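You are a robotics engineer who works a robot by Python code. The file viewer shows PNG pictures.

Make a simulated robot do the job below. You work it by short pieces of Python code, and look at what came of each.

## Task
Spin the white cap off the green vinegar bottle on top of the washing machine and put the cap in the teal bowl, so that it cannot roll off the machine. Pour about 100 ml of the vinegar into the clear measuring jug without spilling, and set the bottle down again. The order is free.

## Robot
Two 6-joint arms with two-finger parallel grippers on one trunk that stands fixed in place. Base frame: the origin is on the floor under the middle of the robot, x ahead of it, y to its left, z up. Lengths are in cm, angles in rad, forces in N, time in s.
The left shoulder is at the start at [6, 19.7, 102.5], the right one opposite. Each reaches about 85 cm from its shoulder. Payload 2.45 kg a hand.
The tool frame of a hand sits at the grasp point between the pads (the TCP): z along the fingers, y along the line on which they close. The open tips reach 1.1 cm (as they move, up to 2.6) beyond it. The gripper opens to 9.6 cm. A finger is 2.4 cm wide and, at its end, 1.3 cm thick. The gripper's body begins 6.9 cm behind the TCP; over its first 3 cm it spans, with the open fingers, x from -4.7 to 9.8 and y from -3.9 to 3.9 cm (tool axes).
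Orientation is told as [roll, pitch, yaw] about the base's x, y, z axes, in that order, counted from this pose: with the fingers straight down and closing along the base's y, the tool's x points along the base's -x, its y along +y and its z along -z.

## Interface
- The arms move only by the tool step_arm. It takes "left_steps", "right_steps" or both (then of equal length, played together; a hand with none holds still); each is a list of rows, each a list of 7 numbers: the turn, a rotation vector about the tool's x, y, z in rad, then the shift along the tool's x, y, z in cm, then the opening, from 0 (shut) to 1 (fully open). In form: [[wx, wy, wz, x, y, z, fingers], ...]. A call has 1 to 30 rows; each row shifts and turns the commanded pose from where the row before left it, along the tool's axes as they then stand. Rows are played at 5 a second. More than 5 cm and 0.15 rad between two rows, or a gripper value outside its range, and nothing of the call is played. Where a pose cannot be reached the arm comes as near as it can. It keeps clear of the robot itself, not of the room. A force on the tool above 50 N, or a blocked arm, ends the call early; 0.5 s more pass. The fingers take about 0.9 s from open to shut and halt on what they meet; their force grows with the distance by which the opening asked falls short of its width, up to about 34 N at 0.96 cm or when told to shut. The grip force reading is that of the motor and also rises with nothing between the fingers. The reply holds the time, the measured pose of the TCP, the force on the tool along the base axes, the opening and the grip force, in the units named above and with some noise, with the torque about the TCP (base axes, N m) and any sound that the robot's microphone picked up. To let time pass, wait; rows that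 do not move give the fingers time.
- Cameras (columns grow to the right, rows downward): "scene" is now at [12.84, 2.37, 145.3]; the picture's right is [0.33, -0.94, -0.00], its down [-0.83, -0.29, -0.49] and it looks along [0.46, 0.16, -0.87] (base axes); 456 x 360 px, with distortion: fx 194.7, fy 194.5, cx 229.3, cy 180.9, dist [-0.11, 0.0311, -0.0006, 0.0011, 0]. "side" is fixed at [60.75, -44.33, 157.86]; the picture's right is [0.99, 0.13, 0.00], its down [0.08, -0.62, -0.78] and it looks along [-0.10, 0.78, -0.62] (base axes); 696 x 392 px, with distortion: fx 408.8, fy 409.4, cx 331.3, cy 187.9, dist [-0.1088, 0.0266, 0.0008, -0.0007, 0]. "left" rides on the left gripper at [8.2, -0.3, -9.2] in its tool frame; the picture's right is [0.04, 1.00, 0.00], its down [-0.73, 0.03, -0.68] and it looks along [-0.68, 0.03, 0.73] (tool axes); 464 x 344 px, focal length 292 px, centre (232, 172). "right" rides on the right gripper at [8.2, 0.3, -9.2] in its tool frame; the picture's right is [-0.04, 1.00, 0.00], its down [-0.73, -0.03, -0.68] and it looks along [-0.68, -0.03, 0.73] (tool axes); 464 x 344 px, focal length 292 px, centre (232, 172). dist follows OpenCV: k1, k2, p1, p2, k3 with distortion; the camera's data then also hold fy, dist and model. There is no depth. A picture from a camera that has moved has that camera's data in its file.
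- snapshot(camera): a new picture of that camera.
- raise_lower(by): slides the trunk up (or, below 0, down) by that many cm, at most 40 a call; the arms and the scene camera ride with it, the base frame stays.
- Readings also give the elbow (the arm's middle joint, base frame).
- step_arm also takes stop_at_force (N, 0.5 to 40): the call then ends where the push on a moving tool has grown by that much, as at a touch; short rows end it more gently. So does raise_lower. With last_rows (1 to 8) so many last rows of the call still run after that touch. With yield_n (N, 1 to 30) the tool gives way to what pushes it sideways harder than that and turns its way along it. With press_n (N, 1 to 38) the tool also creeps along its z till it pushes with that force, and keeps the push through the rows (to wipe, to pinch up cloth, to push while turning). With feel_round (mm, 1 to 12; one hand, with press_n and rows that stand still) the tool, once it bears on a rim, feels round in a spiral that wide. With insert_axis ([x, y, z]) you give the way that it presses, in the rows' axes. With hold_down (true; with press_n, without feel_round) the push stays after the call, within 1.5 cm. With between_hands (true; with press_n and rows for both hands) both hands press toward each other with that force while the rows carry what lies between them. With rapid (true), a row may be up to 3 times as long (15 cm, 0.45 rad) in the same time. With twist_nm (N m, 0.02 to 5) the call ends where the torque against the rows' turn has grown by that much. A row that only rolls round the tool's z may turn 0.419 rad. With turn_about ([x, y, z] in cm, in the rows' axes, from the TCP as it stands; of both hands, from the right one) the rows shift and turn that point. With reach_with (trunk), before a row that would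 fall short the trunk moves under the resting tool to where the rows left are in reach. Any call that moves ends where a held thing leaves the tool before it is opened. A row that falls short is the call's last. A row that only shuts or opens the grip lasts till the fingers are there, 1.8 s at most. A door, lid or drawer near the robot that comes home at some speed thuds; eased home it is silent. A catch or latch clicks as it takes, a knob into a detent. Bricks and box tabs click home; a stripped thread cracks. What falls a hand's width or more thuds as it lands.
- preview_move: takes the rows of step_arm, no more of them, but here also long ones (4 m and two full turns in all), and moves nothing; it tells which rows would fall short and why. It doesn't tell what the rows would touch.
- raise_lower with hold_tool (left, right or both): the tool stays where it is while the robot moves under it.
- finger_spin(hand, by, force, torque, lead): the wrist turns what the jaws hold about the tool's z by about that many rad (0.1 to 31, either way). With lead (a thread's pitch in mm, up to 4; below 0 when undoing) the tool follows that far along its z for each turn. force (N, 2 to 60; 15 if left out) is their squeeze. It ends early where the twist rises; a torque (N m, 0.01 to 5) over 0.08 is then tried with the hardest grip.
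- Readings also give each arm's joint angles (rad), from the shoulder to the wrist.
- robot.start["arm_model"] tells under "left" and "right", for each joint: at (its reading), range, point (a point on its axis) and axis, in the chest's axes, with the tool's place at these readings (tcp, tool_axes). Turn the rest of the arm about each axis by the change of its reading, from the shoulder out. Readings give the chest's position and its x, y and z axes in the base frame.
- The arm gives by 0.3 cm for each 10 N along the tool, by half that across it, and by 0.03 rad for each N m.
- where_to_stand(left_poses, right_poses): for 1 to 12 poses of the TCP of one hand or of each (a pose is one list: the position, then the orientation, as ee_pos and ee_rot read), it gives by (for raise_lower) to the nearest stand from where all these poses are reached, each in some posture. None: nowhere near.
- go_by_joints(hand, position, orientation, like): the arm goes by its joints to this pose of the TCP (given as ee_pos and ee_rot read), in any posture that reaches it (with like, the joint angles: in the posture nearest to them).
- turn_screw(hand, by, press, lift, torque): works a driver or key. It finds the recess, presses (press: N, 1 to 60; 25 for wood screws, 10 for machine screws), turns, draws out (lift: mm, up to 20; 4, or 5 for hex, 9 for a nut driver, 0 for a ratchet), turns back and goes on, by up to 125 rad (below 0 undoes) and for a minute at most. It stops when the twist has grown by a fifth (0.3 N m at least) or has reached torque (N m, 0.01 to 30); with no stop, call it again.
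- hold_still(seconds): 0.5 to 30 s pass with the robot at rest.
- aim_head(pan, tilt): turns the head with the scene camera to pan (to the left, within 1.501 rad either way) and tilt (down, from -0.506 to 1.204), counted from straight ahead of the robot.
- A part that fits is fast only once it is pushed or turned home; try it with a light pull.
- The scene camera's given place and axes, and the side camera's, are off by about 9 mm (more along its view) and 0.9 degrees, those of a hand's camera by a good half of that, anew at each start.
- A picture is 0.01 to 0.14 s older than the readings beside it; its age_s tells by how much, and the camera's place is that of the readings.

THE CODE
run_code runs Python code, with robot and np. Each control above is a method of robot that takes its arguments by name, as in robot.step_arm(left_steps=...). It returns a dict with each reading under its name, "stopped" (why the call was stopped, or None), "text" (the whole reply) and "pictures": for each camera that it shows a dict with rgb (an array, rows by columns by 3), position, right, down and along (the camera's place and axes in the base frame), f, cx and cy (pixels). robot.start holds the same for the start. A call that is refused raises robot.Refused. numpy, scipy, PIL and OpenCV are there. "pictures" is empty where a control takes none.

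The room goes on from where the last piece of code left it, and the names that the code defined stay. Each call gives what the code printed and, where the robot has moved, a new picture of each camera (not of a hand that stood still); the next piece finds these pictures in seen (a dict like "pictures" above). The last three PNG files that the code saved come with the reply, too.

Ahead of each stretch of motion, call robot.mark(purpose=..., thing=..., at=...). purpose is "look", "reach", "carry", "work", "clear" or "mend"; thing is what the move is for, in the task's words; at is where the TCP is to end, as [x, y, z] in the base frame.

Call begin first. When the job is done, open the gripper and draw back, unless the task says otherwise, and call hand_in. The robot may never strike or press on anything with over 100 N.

Request:
begin()

```text
The code runs in /workdir/runs/start0.
time_s: 0.0
left_ee_pos: [32.9, 36.91, 120.58]
left_ee_rot: [-0.001, 0.0, 0.0]
left_wrist_force: [1.2, -0.9, -0.2]
left_ft_torque: [-0.03, -0.02, -0.01]
left_grip_width: 9.61
left_grip_force: 0.1
left_joint angles: [0.089, -0.103, 0.0, 1.44, -0.354, 1.761, -0.166]
left_elbow: [6.27, 31.23, 134.31]
right_ee_pos: [37.01, 2.8, 120.43]
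right_ee_rot: [0.001, -0.001, 0.0]
right_wrist_force: [0.0, -0.1, -0.1]
right_ft_torque: [0.0, -0.01, 0.01]
right_grip_width: 9.58
right_grip_force: 0.0
right_joint angles: [-0.845, 0.457, 0.0, 1.18, -0.234, 1.766, 0.831]
right_elbow: [18.0, -16.97, 134.08]
trunk travel left (down, up): [-50.0, 9.0]
chest position: [0.1, 0.01, 102.36]
chest axes: [[1.0, 0.0, -0.0004], [0.0, 1.0, 0.0], [0.0004, 0.0, 1.0]]
head pan, tilt: [0.337, 1.063]
at 0 s; pictures: scene, right, left, side
```

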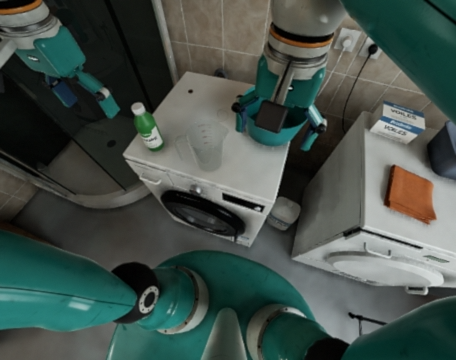

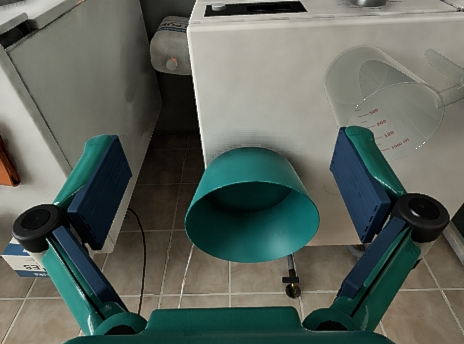

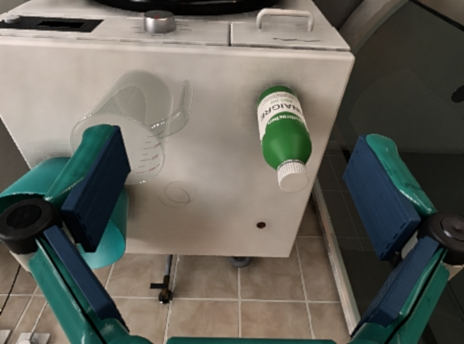

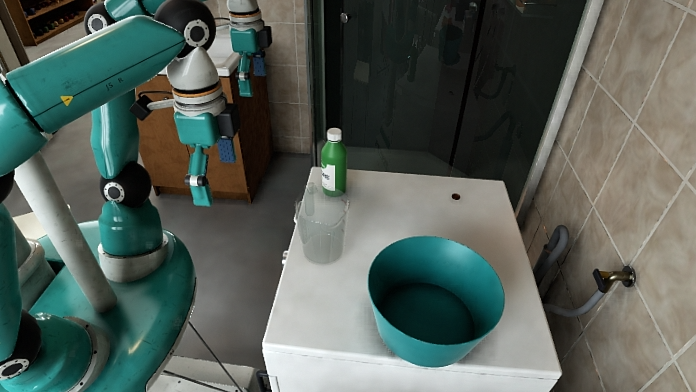

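```python
from PIL import Image
import cv2
S=robot.start
print(S.keys())
for k,p in S['pictures'].items():
    print(k,{a:(b if a!='rgb' else b.shape) for a,b in p.items()})
print(S['arm_model'])
def save(p,name,box=None,s=3):
    im=Image.fromarray(np.asarray(p['rgb']).astype(np.uint8))
    if box: im=im.crop(box)
    im=im.resize((int(im.width*s),int(im.height*s)),Image.BICUBIC); im.save(name)
save(S['pictures']['side'],'side.png',(240,100,580,392),4)
save(S['pictures']['left'],'left.png',None,3)
save(S['pictures']['right'],'right.png',None,3)
```

```text
dict_keys(['stopped', 'text', 'time_s', 'left_ee_pos', 'left_ee_rot', 'left_wrist_force', 'left_ft_torque', 'left_grip_width', 'left_grip_force', 'left_joint angles', 'left_elbow', 'right_ee_pos', 'right_ee_rot', 'right_wrist_force', 'right_ft_torque', 'right_grip_width', 'right_grip_force', 'right_joint angles', 'right_elbow', 'trunk travel left (down, up)', 'chest position', 'chest axes', 'head pan, tilt', 'pictures', 'arm_model'])
scene {'position': array([ 12.84,   2.37, 145.3 ]), 'right': array([ 3.30e-01, -9.44e-01, -1.00e-04]), 'down': array([-0.8252, -0.2884, -0.4857]), 'along': array([ 0.4585,  0.1604, -0.8741]), 'f': 194.7, 'cx': 229.3, 'cy': 180.9, 'fy': 194.5, 'dist': array([-0.11  ,  0.0311, -0.0006,  0.0011,  0.    ]), 'model': 'radial', 'age_s': 0.049, 'rgb': (360, 456, 3)}
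right {'position': array([ 28.94,   3.02, 129.8 ]), 'right': array([3.960e-02, 9.992e-01, 5.000e-04]), 'down': array([ 0.7347, -0.0295,  0.6777]), 'along': array([ 0.6772, -0.0265, -0.7353]), 'f': 291.6, 'cx': 232.0, 'cy': 172.0, 'age_s': 0.037, 'rgb': (344, 464, 3)}
left {'position': array([ 24.88,  36.7 , 129.68]), 'right': array([-3.930e-02,  9.992e-01,  1.000e-04]), 'down': array([0.7344, 0.0289, 0.6781]), 'along': array([ 0.6776,  0.0267, -0.735 ]), 'f': 291.6, 'cx': 232.0, 'cy': 172.0, 'age_s': 0.03, 'rgb': (344, 464, 3)}
side {'position': array([ 60.75, -44.33, 157.86]), 'right': array([0.9919, 0.1268, 0.    ]), 'down': array([ 0.0788, -0.6165, -0.7834]), 'along': array([-0.0994,  0.7771, -0.6215]), 'f': 408.8, 'cx': 331.3, 'cy': 187.9, 'fy': 409.4, 'dist': array([-0.1088,  0.0266,  0.0008, -0.0007,  0.    ]), 'model': 'radial', 'age_s': 0.051, 'rgb': (392, 696, 3)}
{'left': {'at': [0.08919, -0.10315, 0.0, 1.4392, -0.355, 1.76051, -0.16493], 'range': [[-2.25147, 2.25147], [-1.46608, 2.05949], [0.0, 0.0], [0.03491, 2.56563], [-2.86234, 2.86234], [-2.00713, 2.00713], [-3.00197, 3.00197]], 'point': [[5.97, 14.29, -14.7], [5.96, 19.72, 0.15], [4.93, 23.05, 9.57], [6.03, 31.27, 31.78], [14.05, 33.85, 36.77], [32.84, 36.98, 40.44], [32.84, 36.98, 33.44]], 'axis': [[-0.0004, 0.3429, 0.9394], [-0.089, 0.9356, -0.3415], [0.0, 0.0, 0.0], [-0.089, 0.9356, -0.3415], [-0.9687, -0.1612, -0.1891], [-0.1641, 0.9864, -0.0002], [-0.0005, 0.0001, 1.0]], 'slides': [False, False, False, False, False, False, False], 'tcp': [32.85, 36.98, 18.28], 'tool_axes': [[-1.0, 0.0001, -0.0005], [0.0001, 1.0, -0.0001], [0.0005, -0.0001, -1.0]]}, 'right': {'at': [-0.84474, 0.45675, 0.0, 1.18019, -0.2337, 1.76575, 0.83025], 'range': [[-2.25147, 2.25147], [-1.46608, 2.05949], [0.0, 0.0], [0.03491, 2.56563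], [-2.86234, 2.86234], [-2.00713, 2.00713], [-3.00197, 3.00197]], 'point': [[5.97, -14.3, -14.7], [5.96, -19.72, 0.15], [8.9, -19.7, 9.75], [17.87, -16.88, 31.51], [24.07, -11.32, 36.67], [36.91, 2.71, 40.43], [36.91, 2.71, 33.43]], 'axis': [[0.0004, 0.3429, -0.9394], [-0.7479, 0.6236, 0.2274], [0.0, 0.0, 0.0], [-0.7479, 0.6236, 0.2274], [0.6624, 0.7236, 0.194], [-0.7377, 0.6752, 0.0001], [0.0, 0.0002, -1.0]], 'slides': [False, False, False, False, False, False, False], 'tcp': [36.91, 2.72, 18.27], 'tool_axes': [[-1.0, 0.0006, 0.0], [0.0006, 1.0, 0.0002], [0.0, 0.0002, -1.0]]}}
at 0 s; pictures: side.png, left.png, right.png
```

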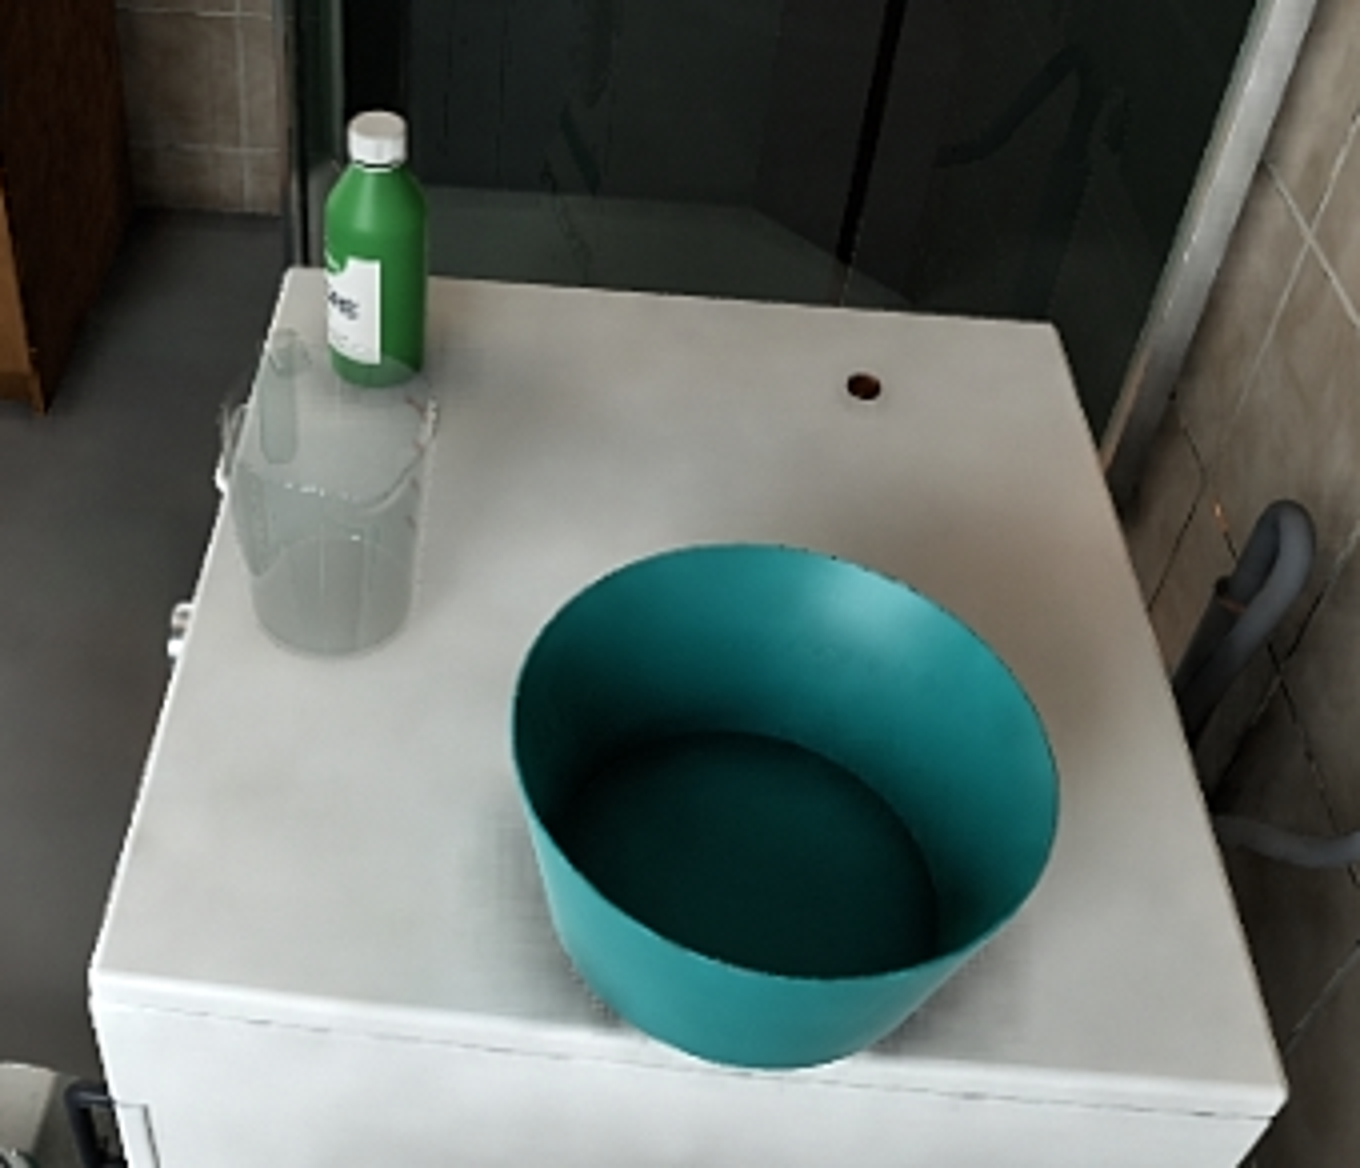

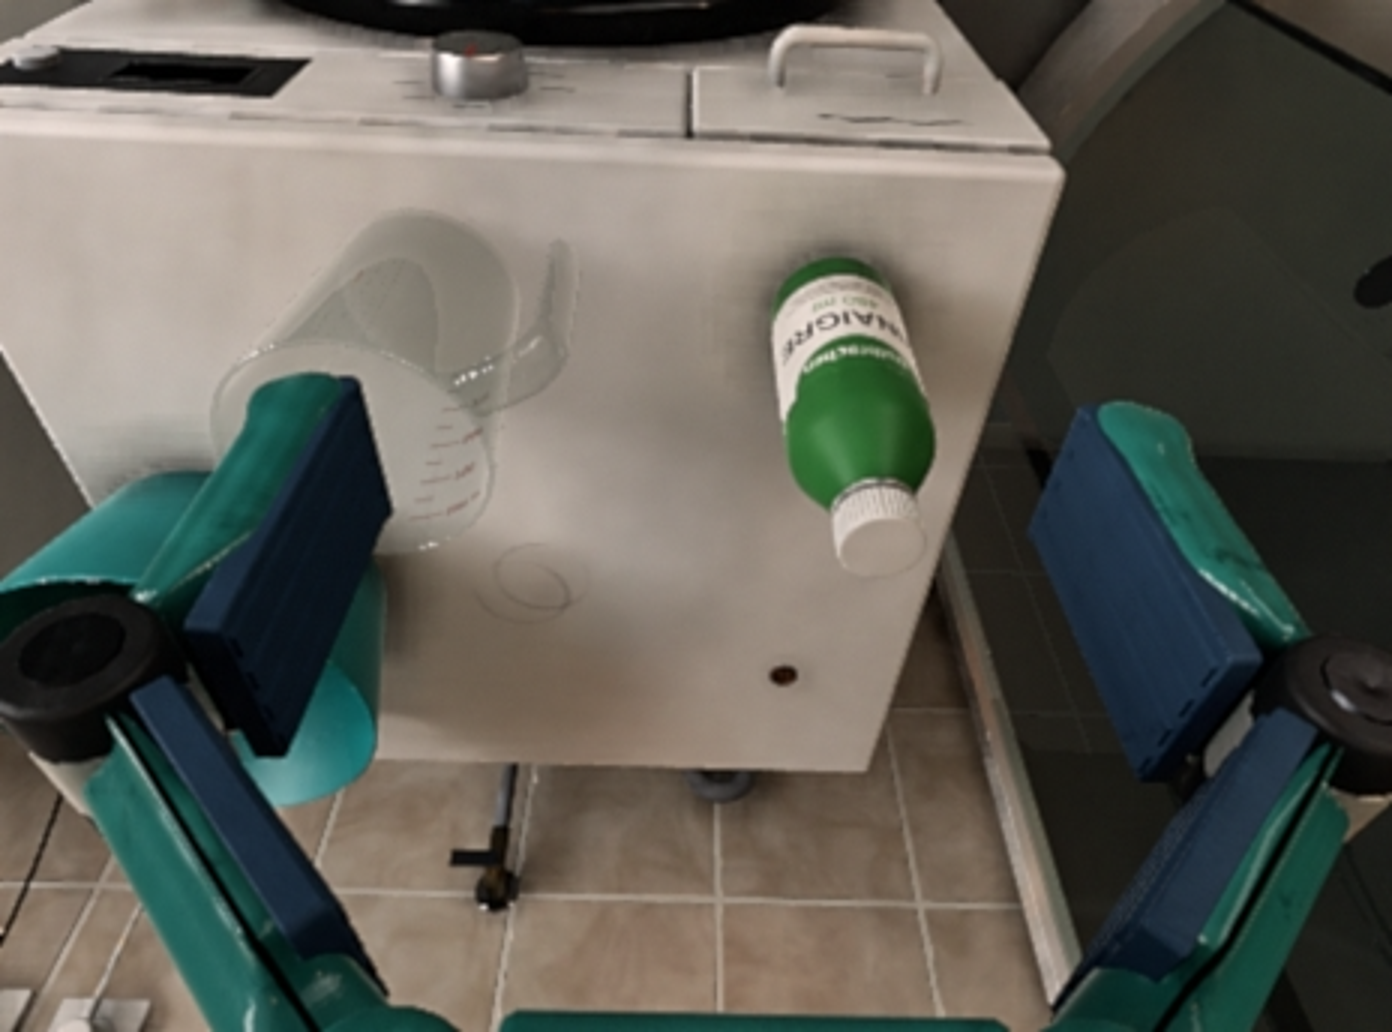

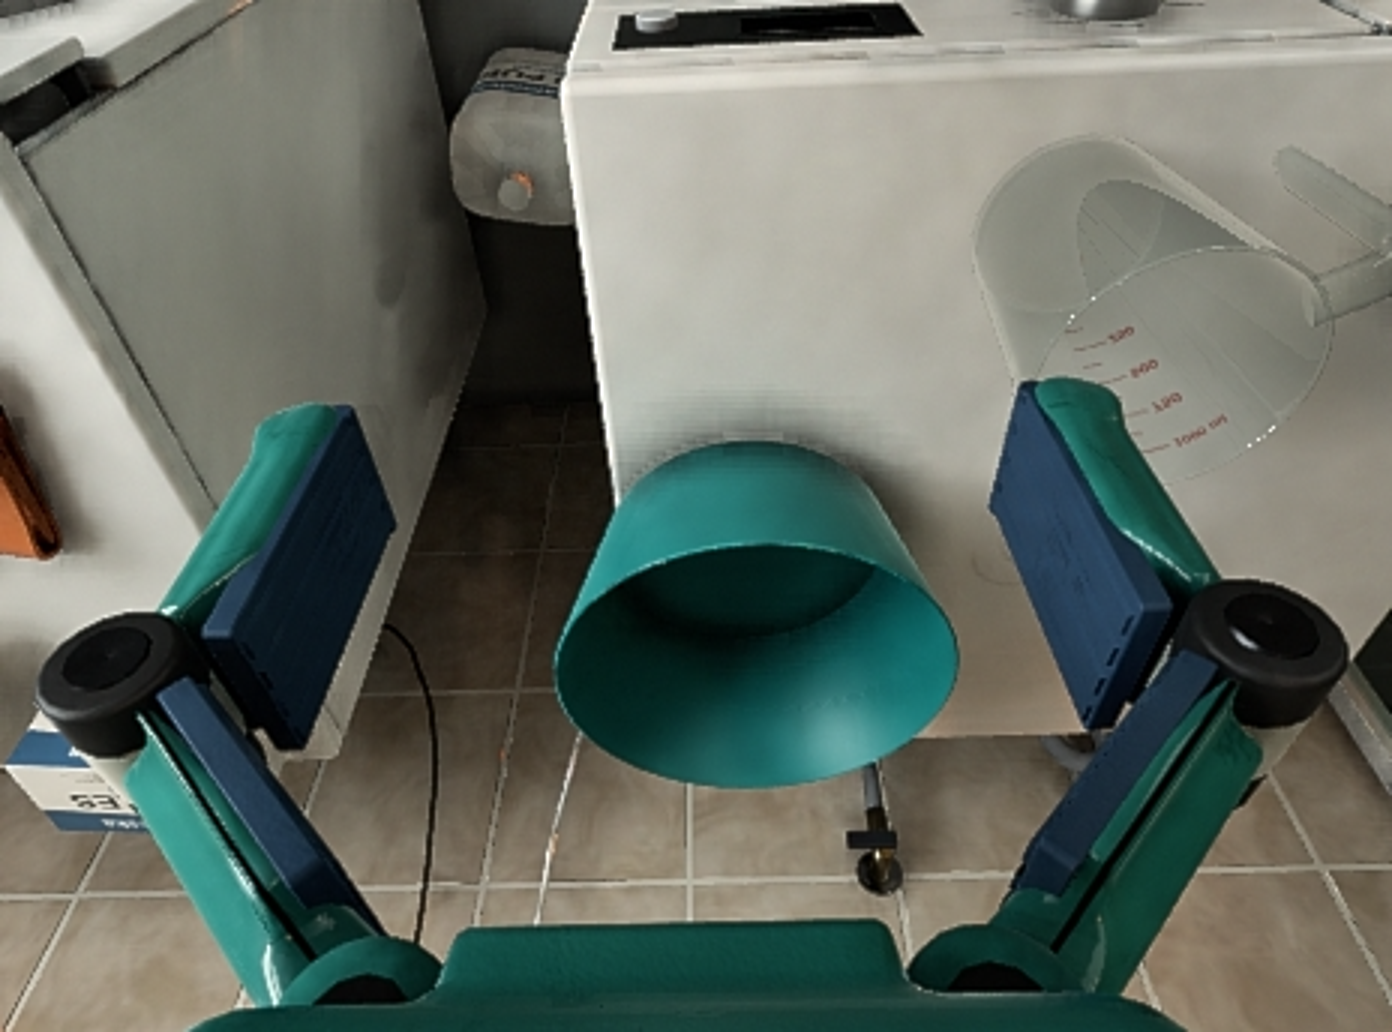

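```python
from scipy.spatial.transform import Rotation as Rot
from scipy.optimize import least_squares
def snap(cam,n=1):
    ps=[robot.snapshot(camera=cam)['pictures'][cam] for i in range(n)]
    p=dict(ps[-1]); p['rgb']=np.mean([np.asarray(q['rgb'],float) for q in ps],0)
    return p
def ray(p,u,v):
    fx=p['f']; fy=p.get('fy',fx)
    if 'dist' in p:
        K=np.array([[fx,0,p['cx']],[0,fy,p['cy']],[0,0,1.]])
        x,y=cv2.undistortPointsIter(np.array([[[u,v]]],float),K,np.array(p['dist'],float),None,None,(3,50,1e-9))[0,0]
    else: x,y=(u-p['cx'])/fx,(v-p['cy'])/fy
    d=x*np.array(p['right'])+y*np.array(p['down'])+np.array(p['along'])
    return np.array(p['position'],float),d/np.linalg.norm(d)
def proj(p,P):
    P=np.atleast_2d(P)-p['position']
    z=P@p['along']; x=P@p['right']/z; y=P@p['down']/z
    if 'dist' in p:
        k1,k2,p1,p2,k3=p['dist']; r2=x*x+y*y; s=1+k1*r2+k2*r2*r2+k3*r2**3
        x,y=x*s+2*p1*x*y+p2*(r2+2*x*x), y*s+p1*(r2+2*y*y)+2*p2*x*y
    return np.stack([p['cx']+p['f']*x,p['cy']+p.get('fy',p['f'])*y],-1)
def onz(p,u,v,z):
    o,d=ray(p,u,v); return o+d*(z-o[2])/d[2]
def tri(*obs):
    A=np.zeros((3,3));b=np.zeros(3);rs=[ray(*o) for o in obs]
    for o,d in rs:
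        M=np.eye(3)-np.outer(d,d);A+=M;b+=M@o
    P=np.linalg.solve(A,b)
    return P,[float(np.linalg.norm(np.cross(P-o,d))) for o,d in rs]
def zoom(p,name,box,s=8,pts=None,gain=None,grid=10):
    a=np.asarray(p['rgb'],float)[box[1]:box[3],box[0]:box[2]]
    if gain: a=(a-gain[0])*255/(gain[1]-gain[0])
    a=cv2.resize(np.clip(a,0,255).astype(np.uint8),None,fx=s,fy=s,interpolation=cv2.INTER_CUBIC)
    if grid:
        for u in range((box[0]//grid+1)*grid,box[2],grid):
            X=int((u-box[0]+.5)*s); cv2.line(a,(X,0),(X,8),(255,255,0),1); cv2.putText(a,str(u),(X-12,22),0,0.4,(255,255,0),1)
        for v in range((box[1]//grid+1)*grid,box[3],grid):
            Y=int((v-box[1]+.5)*s); cv2.line(a,(0,Y),(8,Y),(255,255,0),1); cv2.putText(a,str(v),(10,Y+4),0,0.4,(255,255,0),1)
    if pts is not None:
        for u,v in proj(p,pts):
            if abs(u)<5000 and abs(v)<5000: cv2.circle(a,(int((u-box[0]+.5)*s),int((v-box[1]+.5)*s)),1,(255,0,0),-1)
    if name: Image.fromarray(a).save(name)
    return a
P0={c:snap(c,6) for c in ['scene','side','left','right']}
np.set_printoptions(precision=3,suppress=True)
zoom(P0['scene'],'a.png',(110,60,320,220),6)
zoom(P0['side'],'b.png',(280,115,380,275),8)
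zoom(P0['left'],'c.png',(230,70,340,205),9)
```

```text
at 0 s; pictures: a.png, b.png, c.png
```

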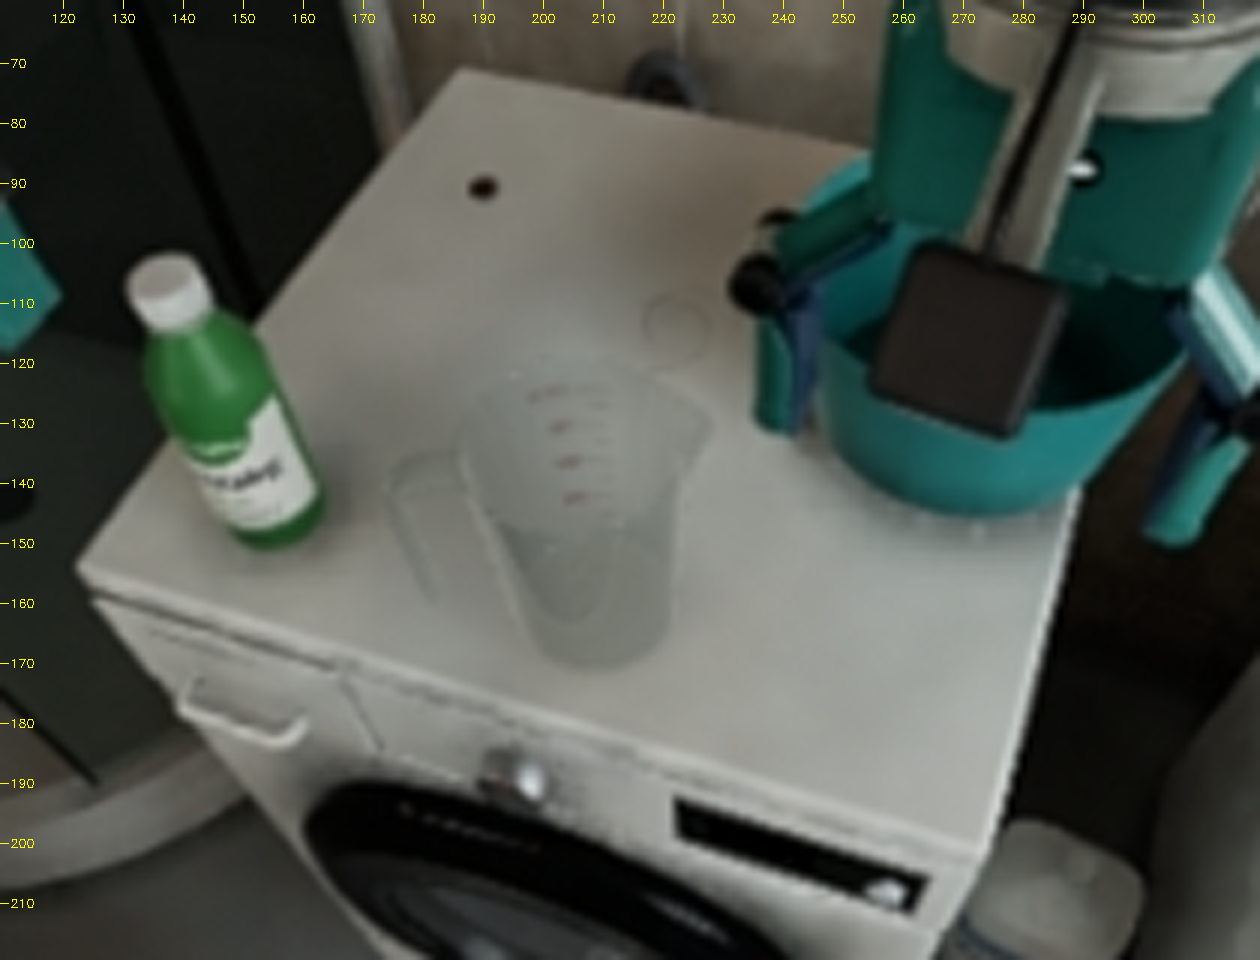

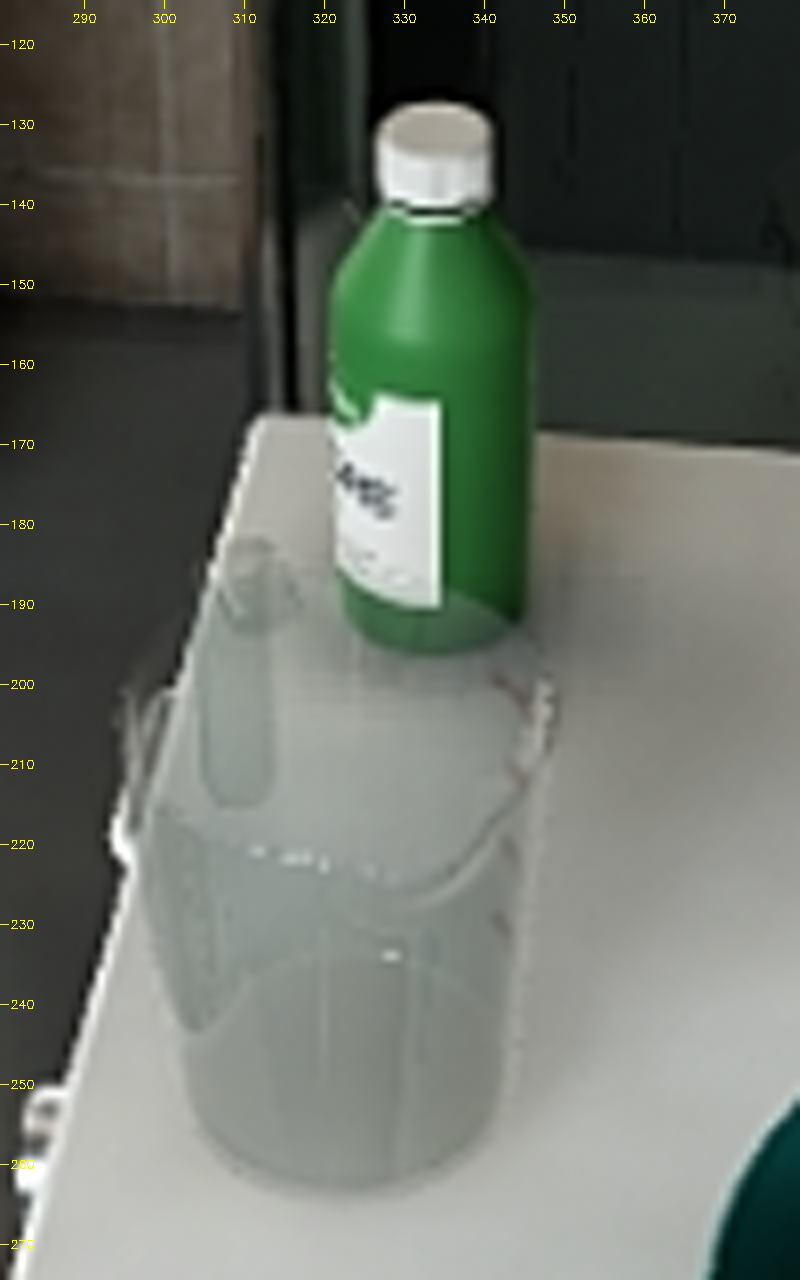

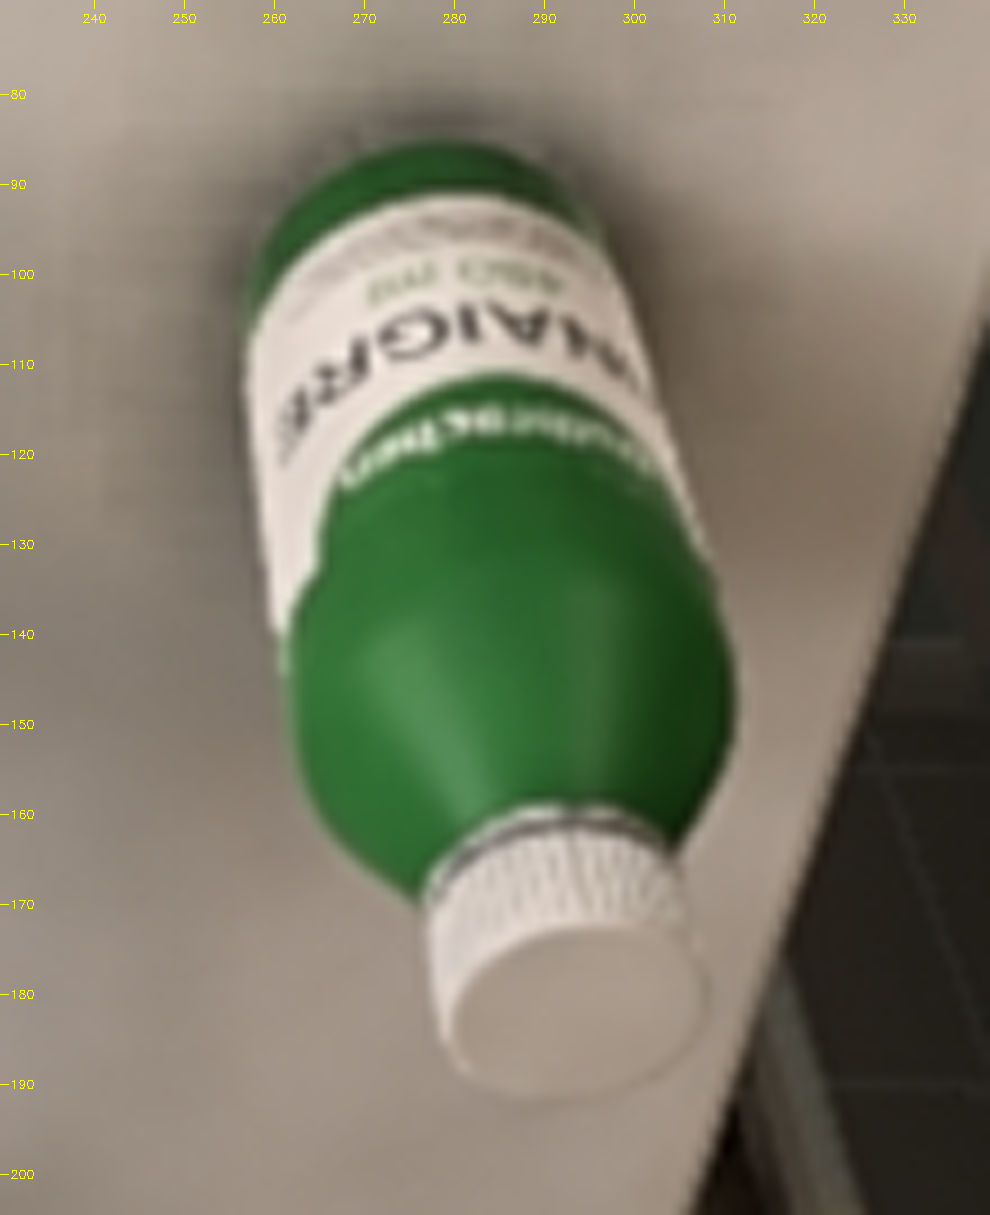

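```python
obs={'spot':{'scene':(190,90.8),'side':(455.25,196),'left':(260.5,224.5)},
'cap':{'scene':(136.8,106.5),'side':(333.8,131.2),'left':(293.8,182.3)},
'FL':{'scene':(122.3,154),'side':(311.8,166.2),'left':(354.3,58)},
'BL':{'scene':(186.3,71),'side':(503,180.5),'left':(288.8,256.5)},
'FR':{'scene':(273,201),'side':(262.5,341.5),'right':(187.5,31)}}
for k,o in obs.items():
    print(k,tri(*[(P0[c],)+uv for c,uv in o.items()]))
zoom(P0['right'],'a.png',(310,30,464,175),8,gain=(90,210))
zoom(P0['left'],'b.png',(60,60,210,215),8,gain=(90,210))
zoom(P0['side'],'c.png',(285,175,360,270),12,gain=(90,210))
```

```text
spot (array([83.837, 46.648, 85.944]), [1.1093405022414928, 0.27194746558388627, 1.033240275202255])
cap (array([ 49.678,  45.618, 104.718]), [0.7125663208550054, 0.3233430254593249, 0.5148711574282699])
FL (array([41.626, 56.445, 85.452]), [0.7185543501121155, 0.3366528381262382, 0.5022365992209781])
BL (array([99.342, 56.483, 85.422]), [1.1942929959124546, 0.19837790661343693, 1.125019942556268])
FR (array([41.951, -3.418, 85.469]), [0.453555447373017, 0.009983051488724371, 0.44771773068566595])
at 0 s; pictures: a.png, b.png, c.png
```

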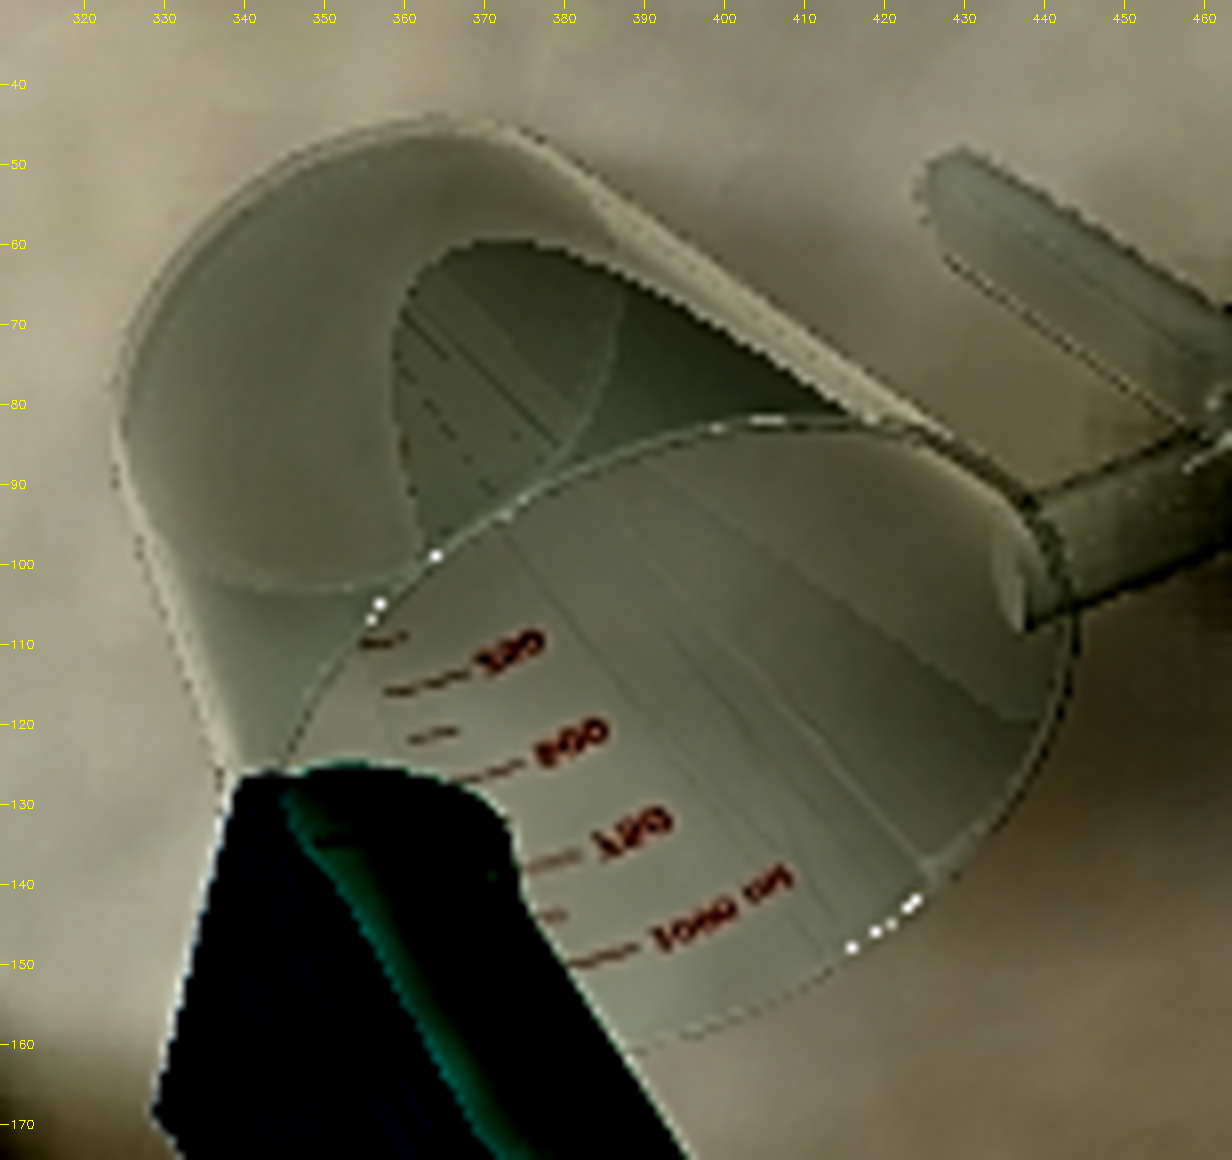

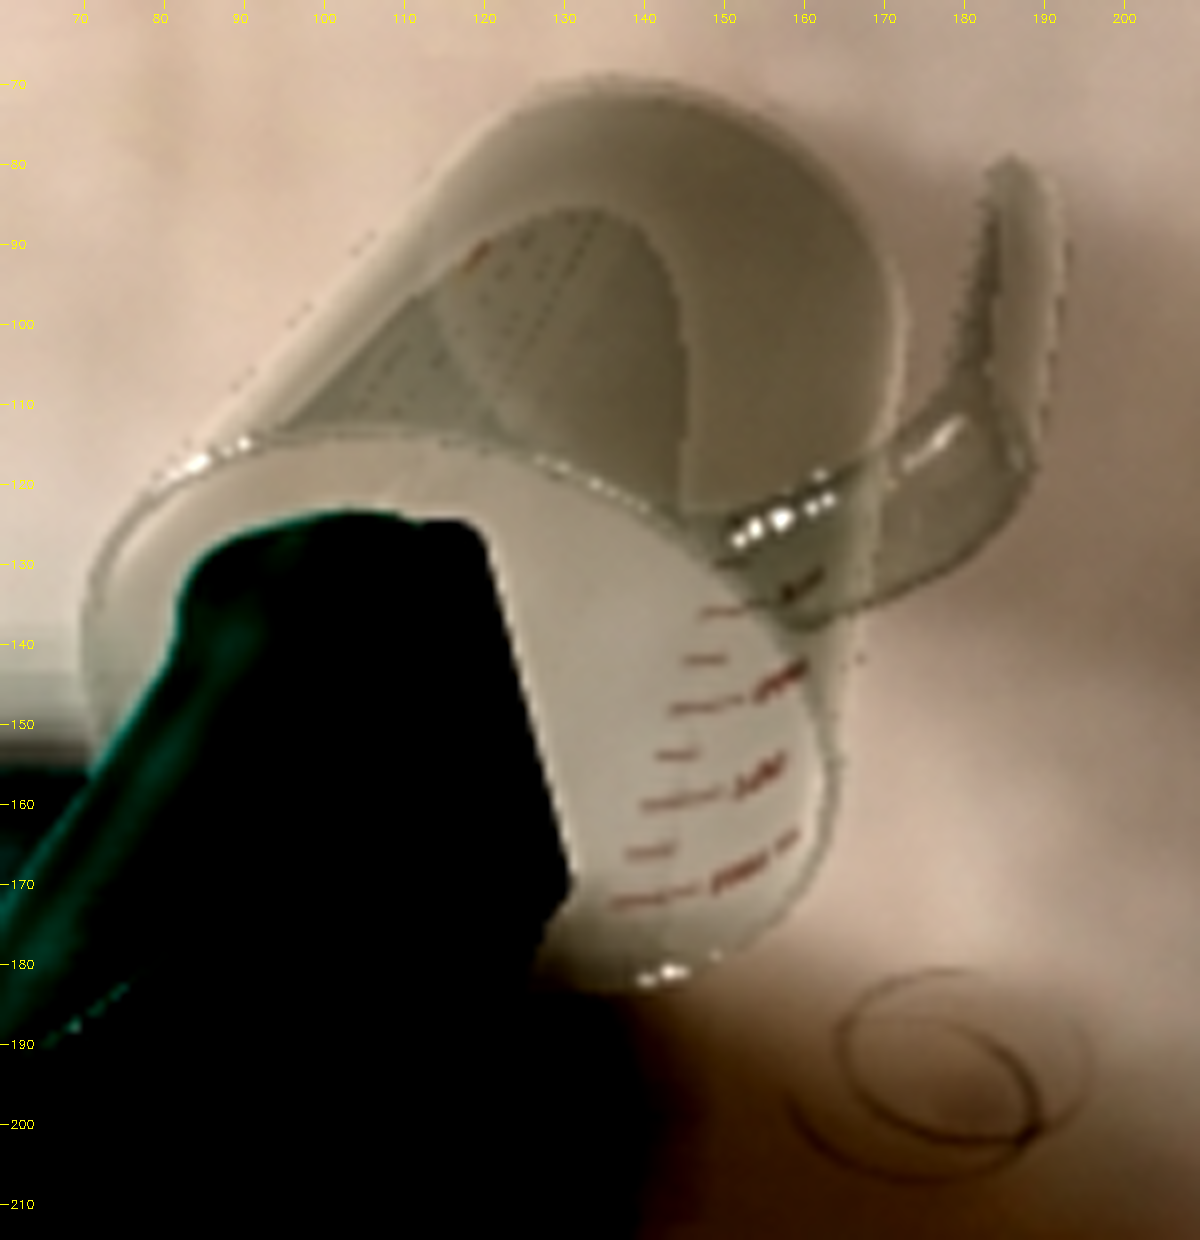

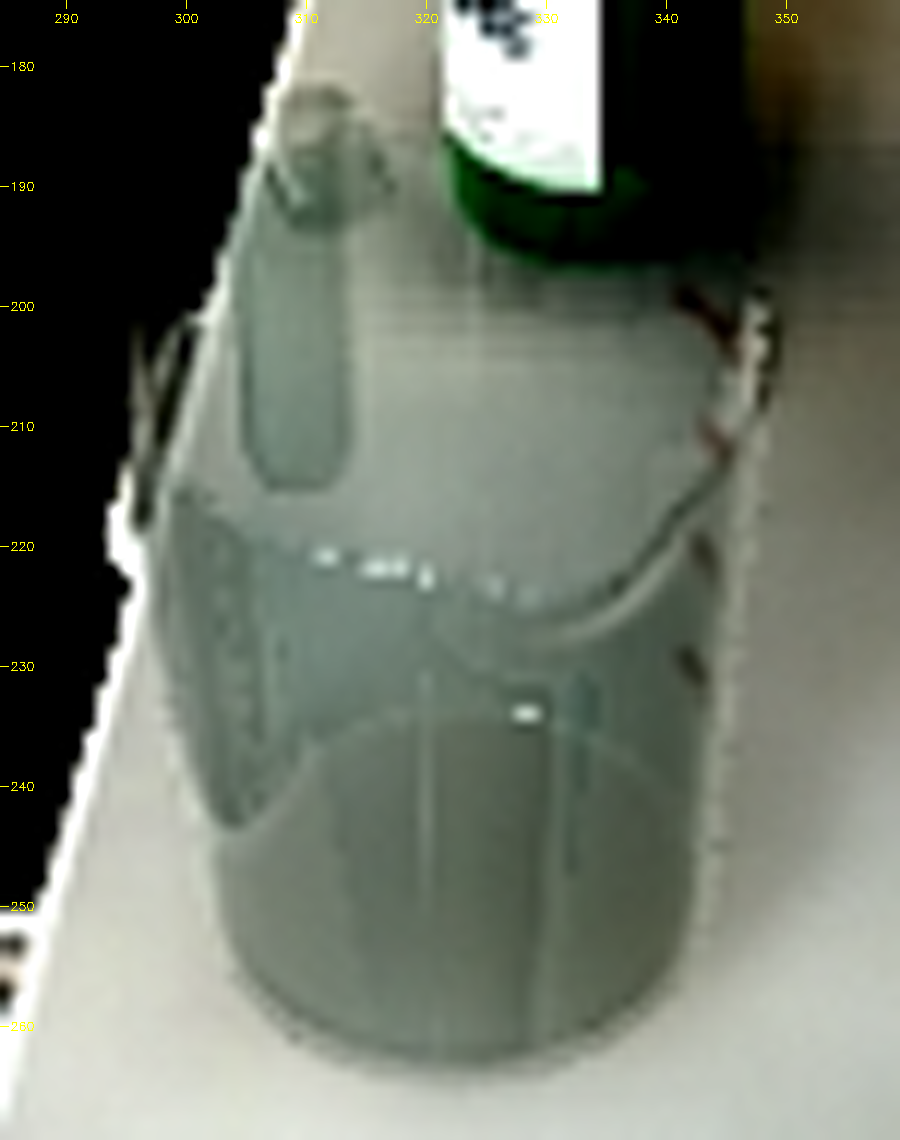

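```python
a=np.hstack([zoom(P0['left'],None,(55,115,140,260),7,gain=(0,130)),zoom(P0['left'],None,(335,120,425,265),7,gain=(0,130))]);Image.fromarray(a).save('a.png')
a=np.hstack([zoom(P0['right'],None,(55,115,140,260),7,gain=(0,130)),zoom(P0['right'],None,(320,115,410,260),7,gain=(0,130))]);Image.fromarray(a).save('b.png')
zoom(P0['side'],'c.png',(140,0,300,215),6)
```

```text
at 0 s; pictures: a.png, b.png, c.png
```

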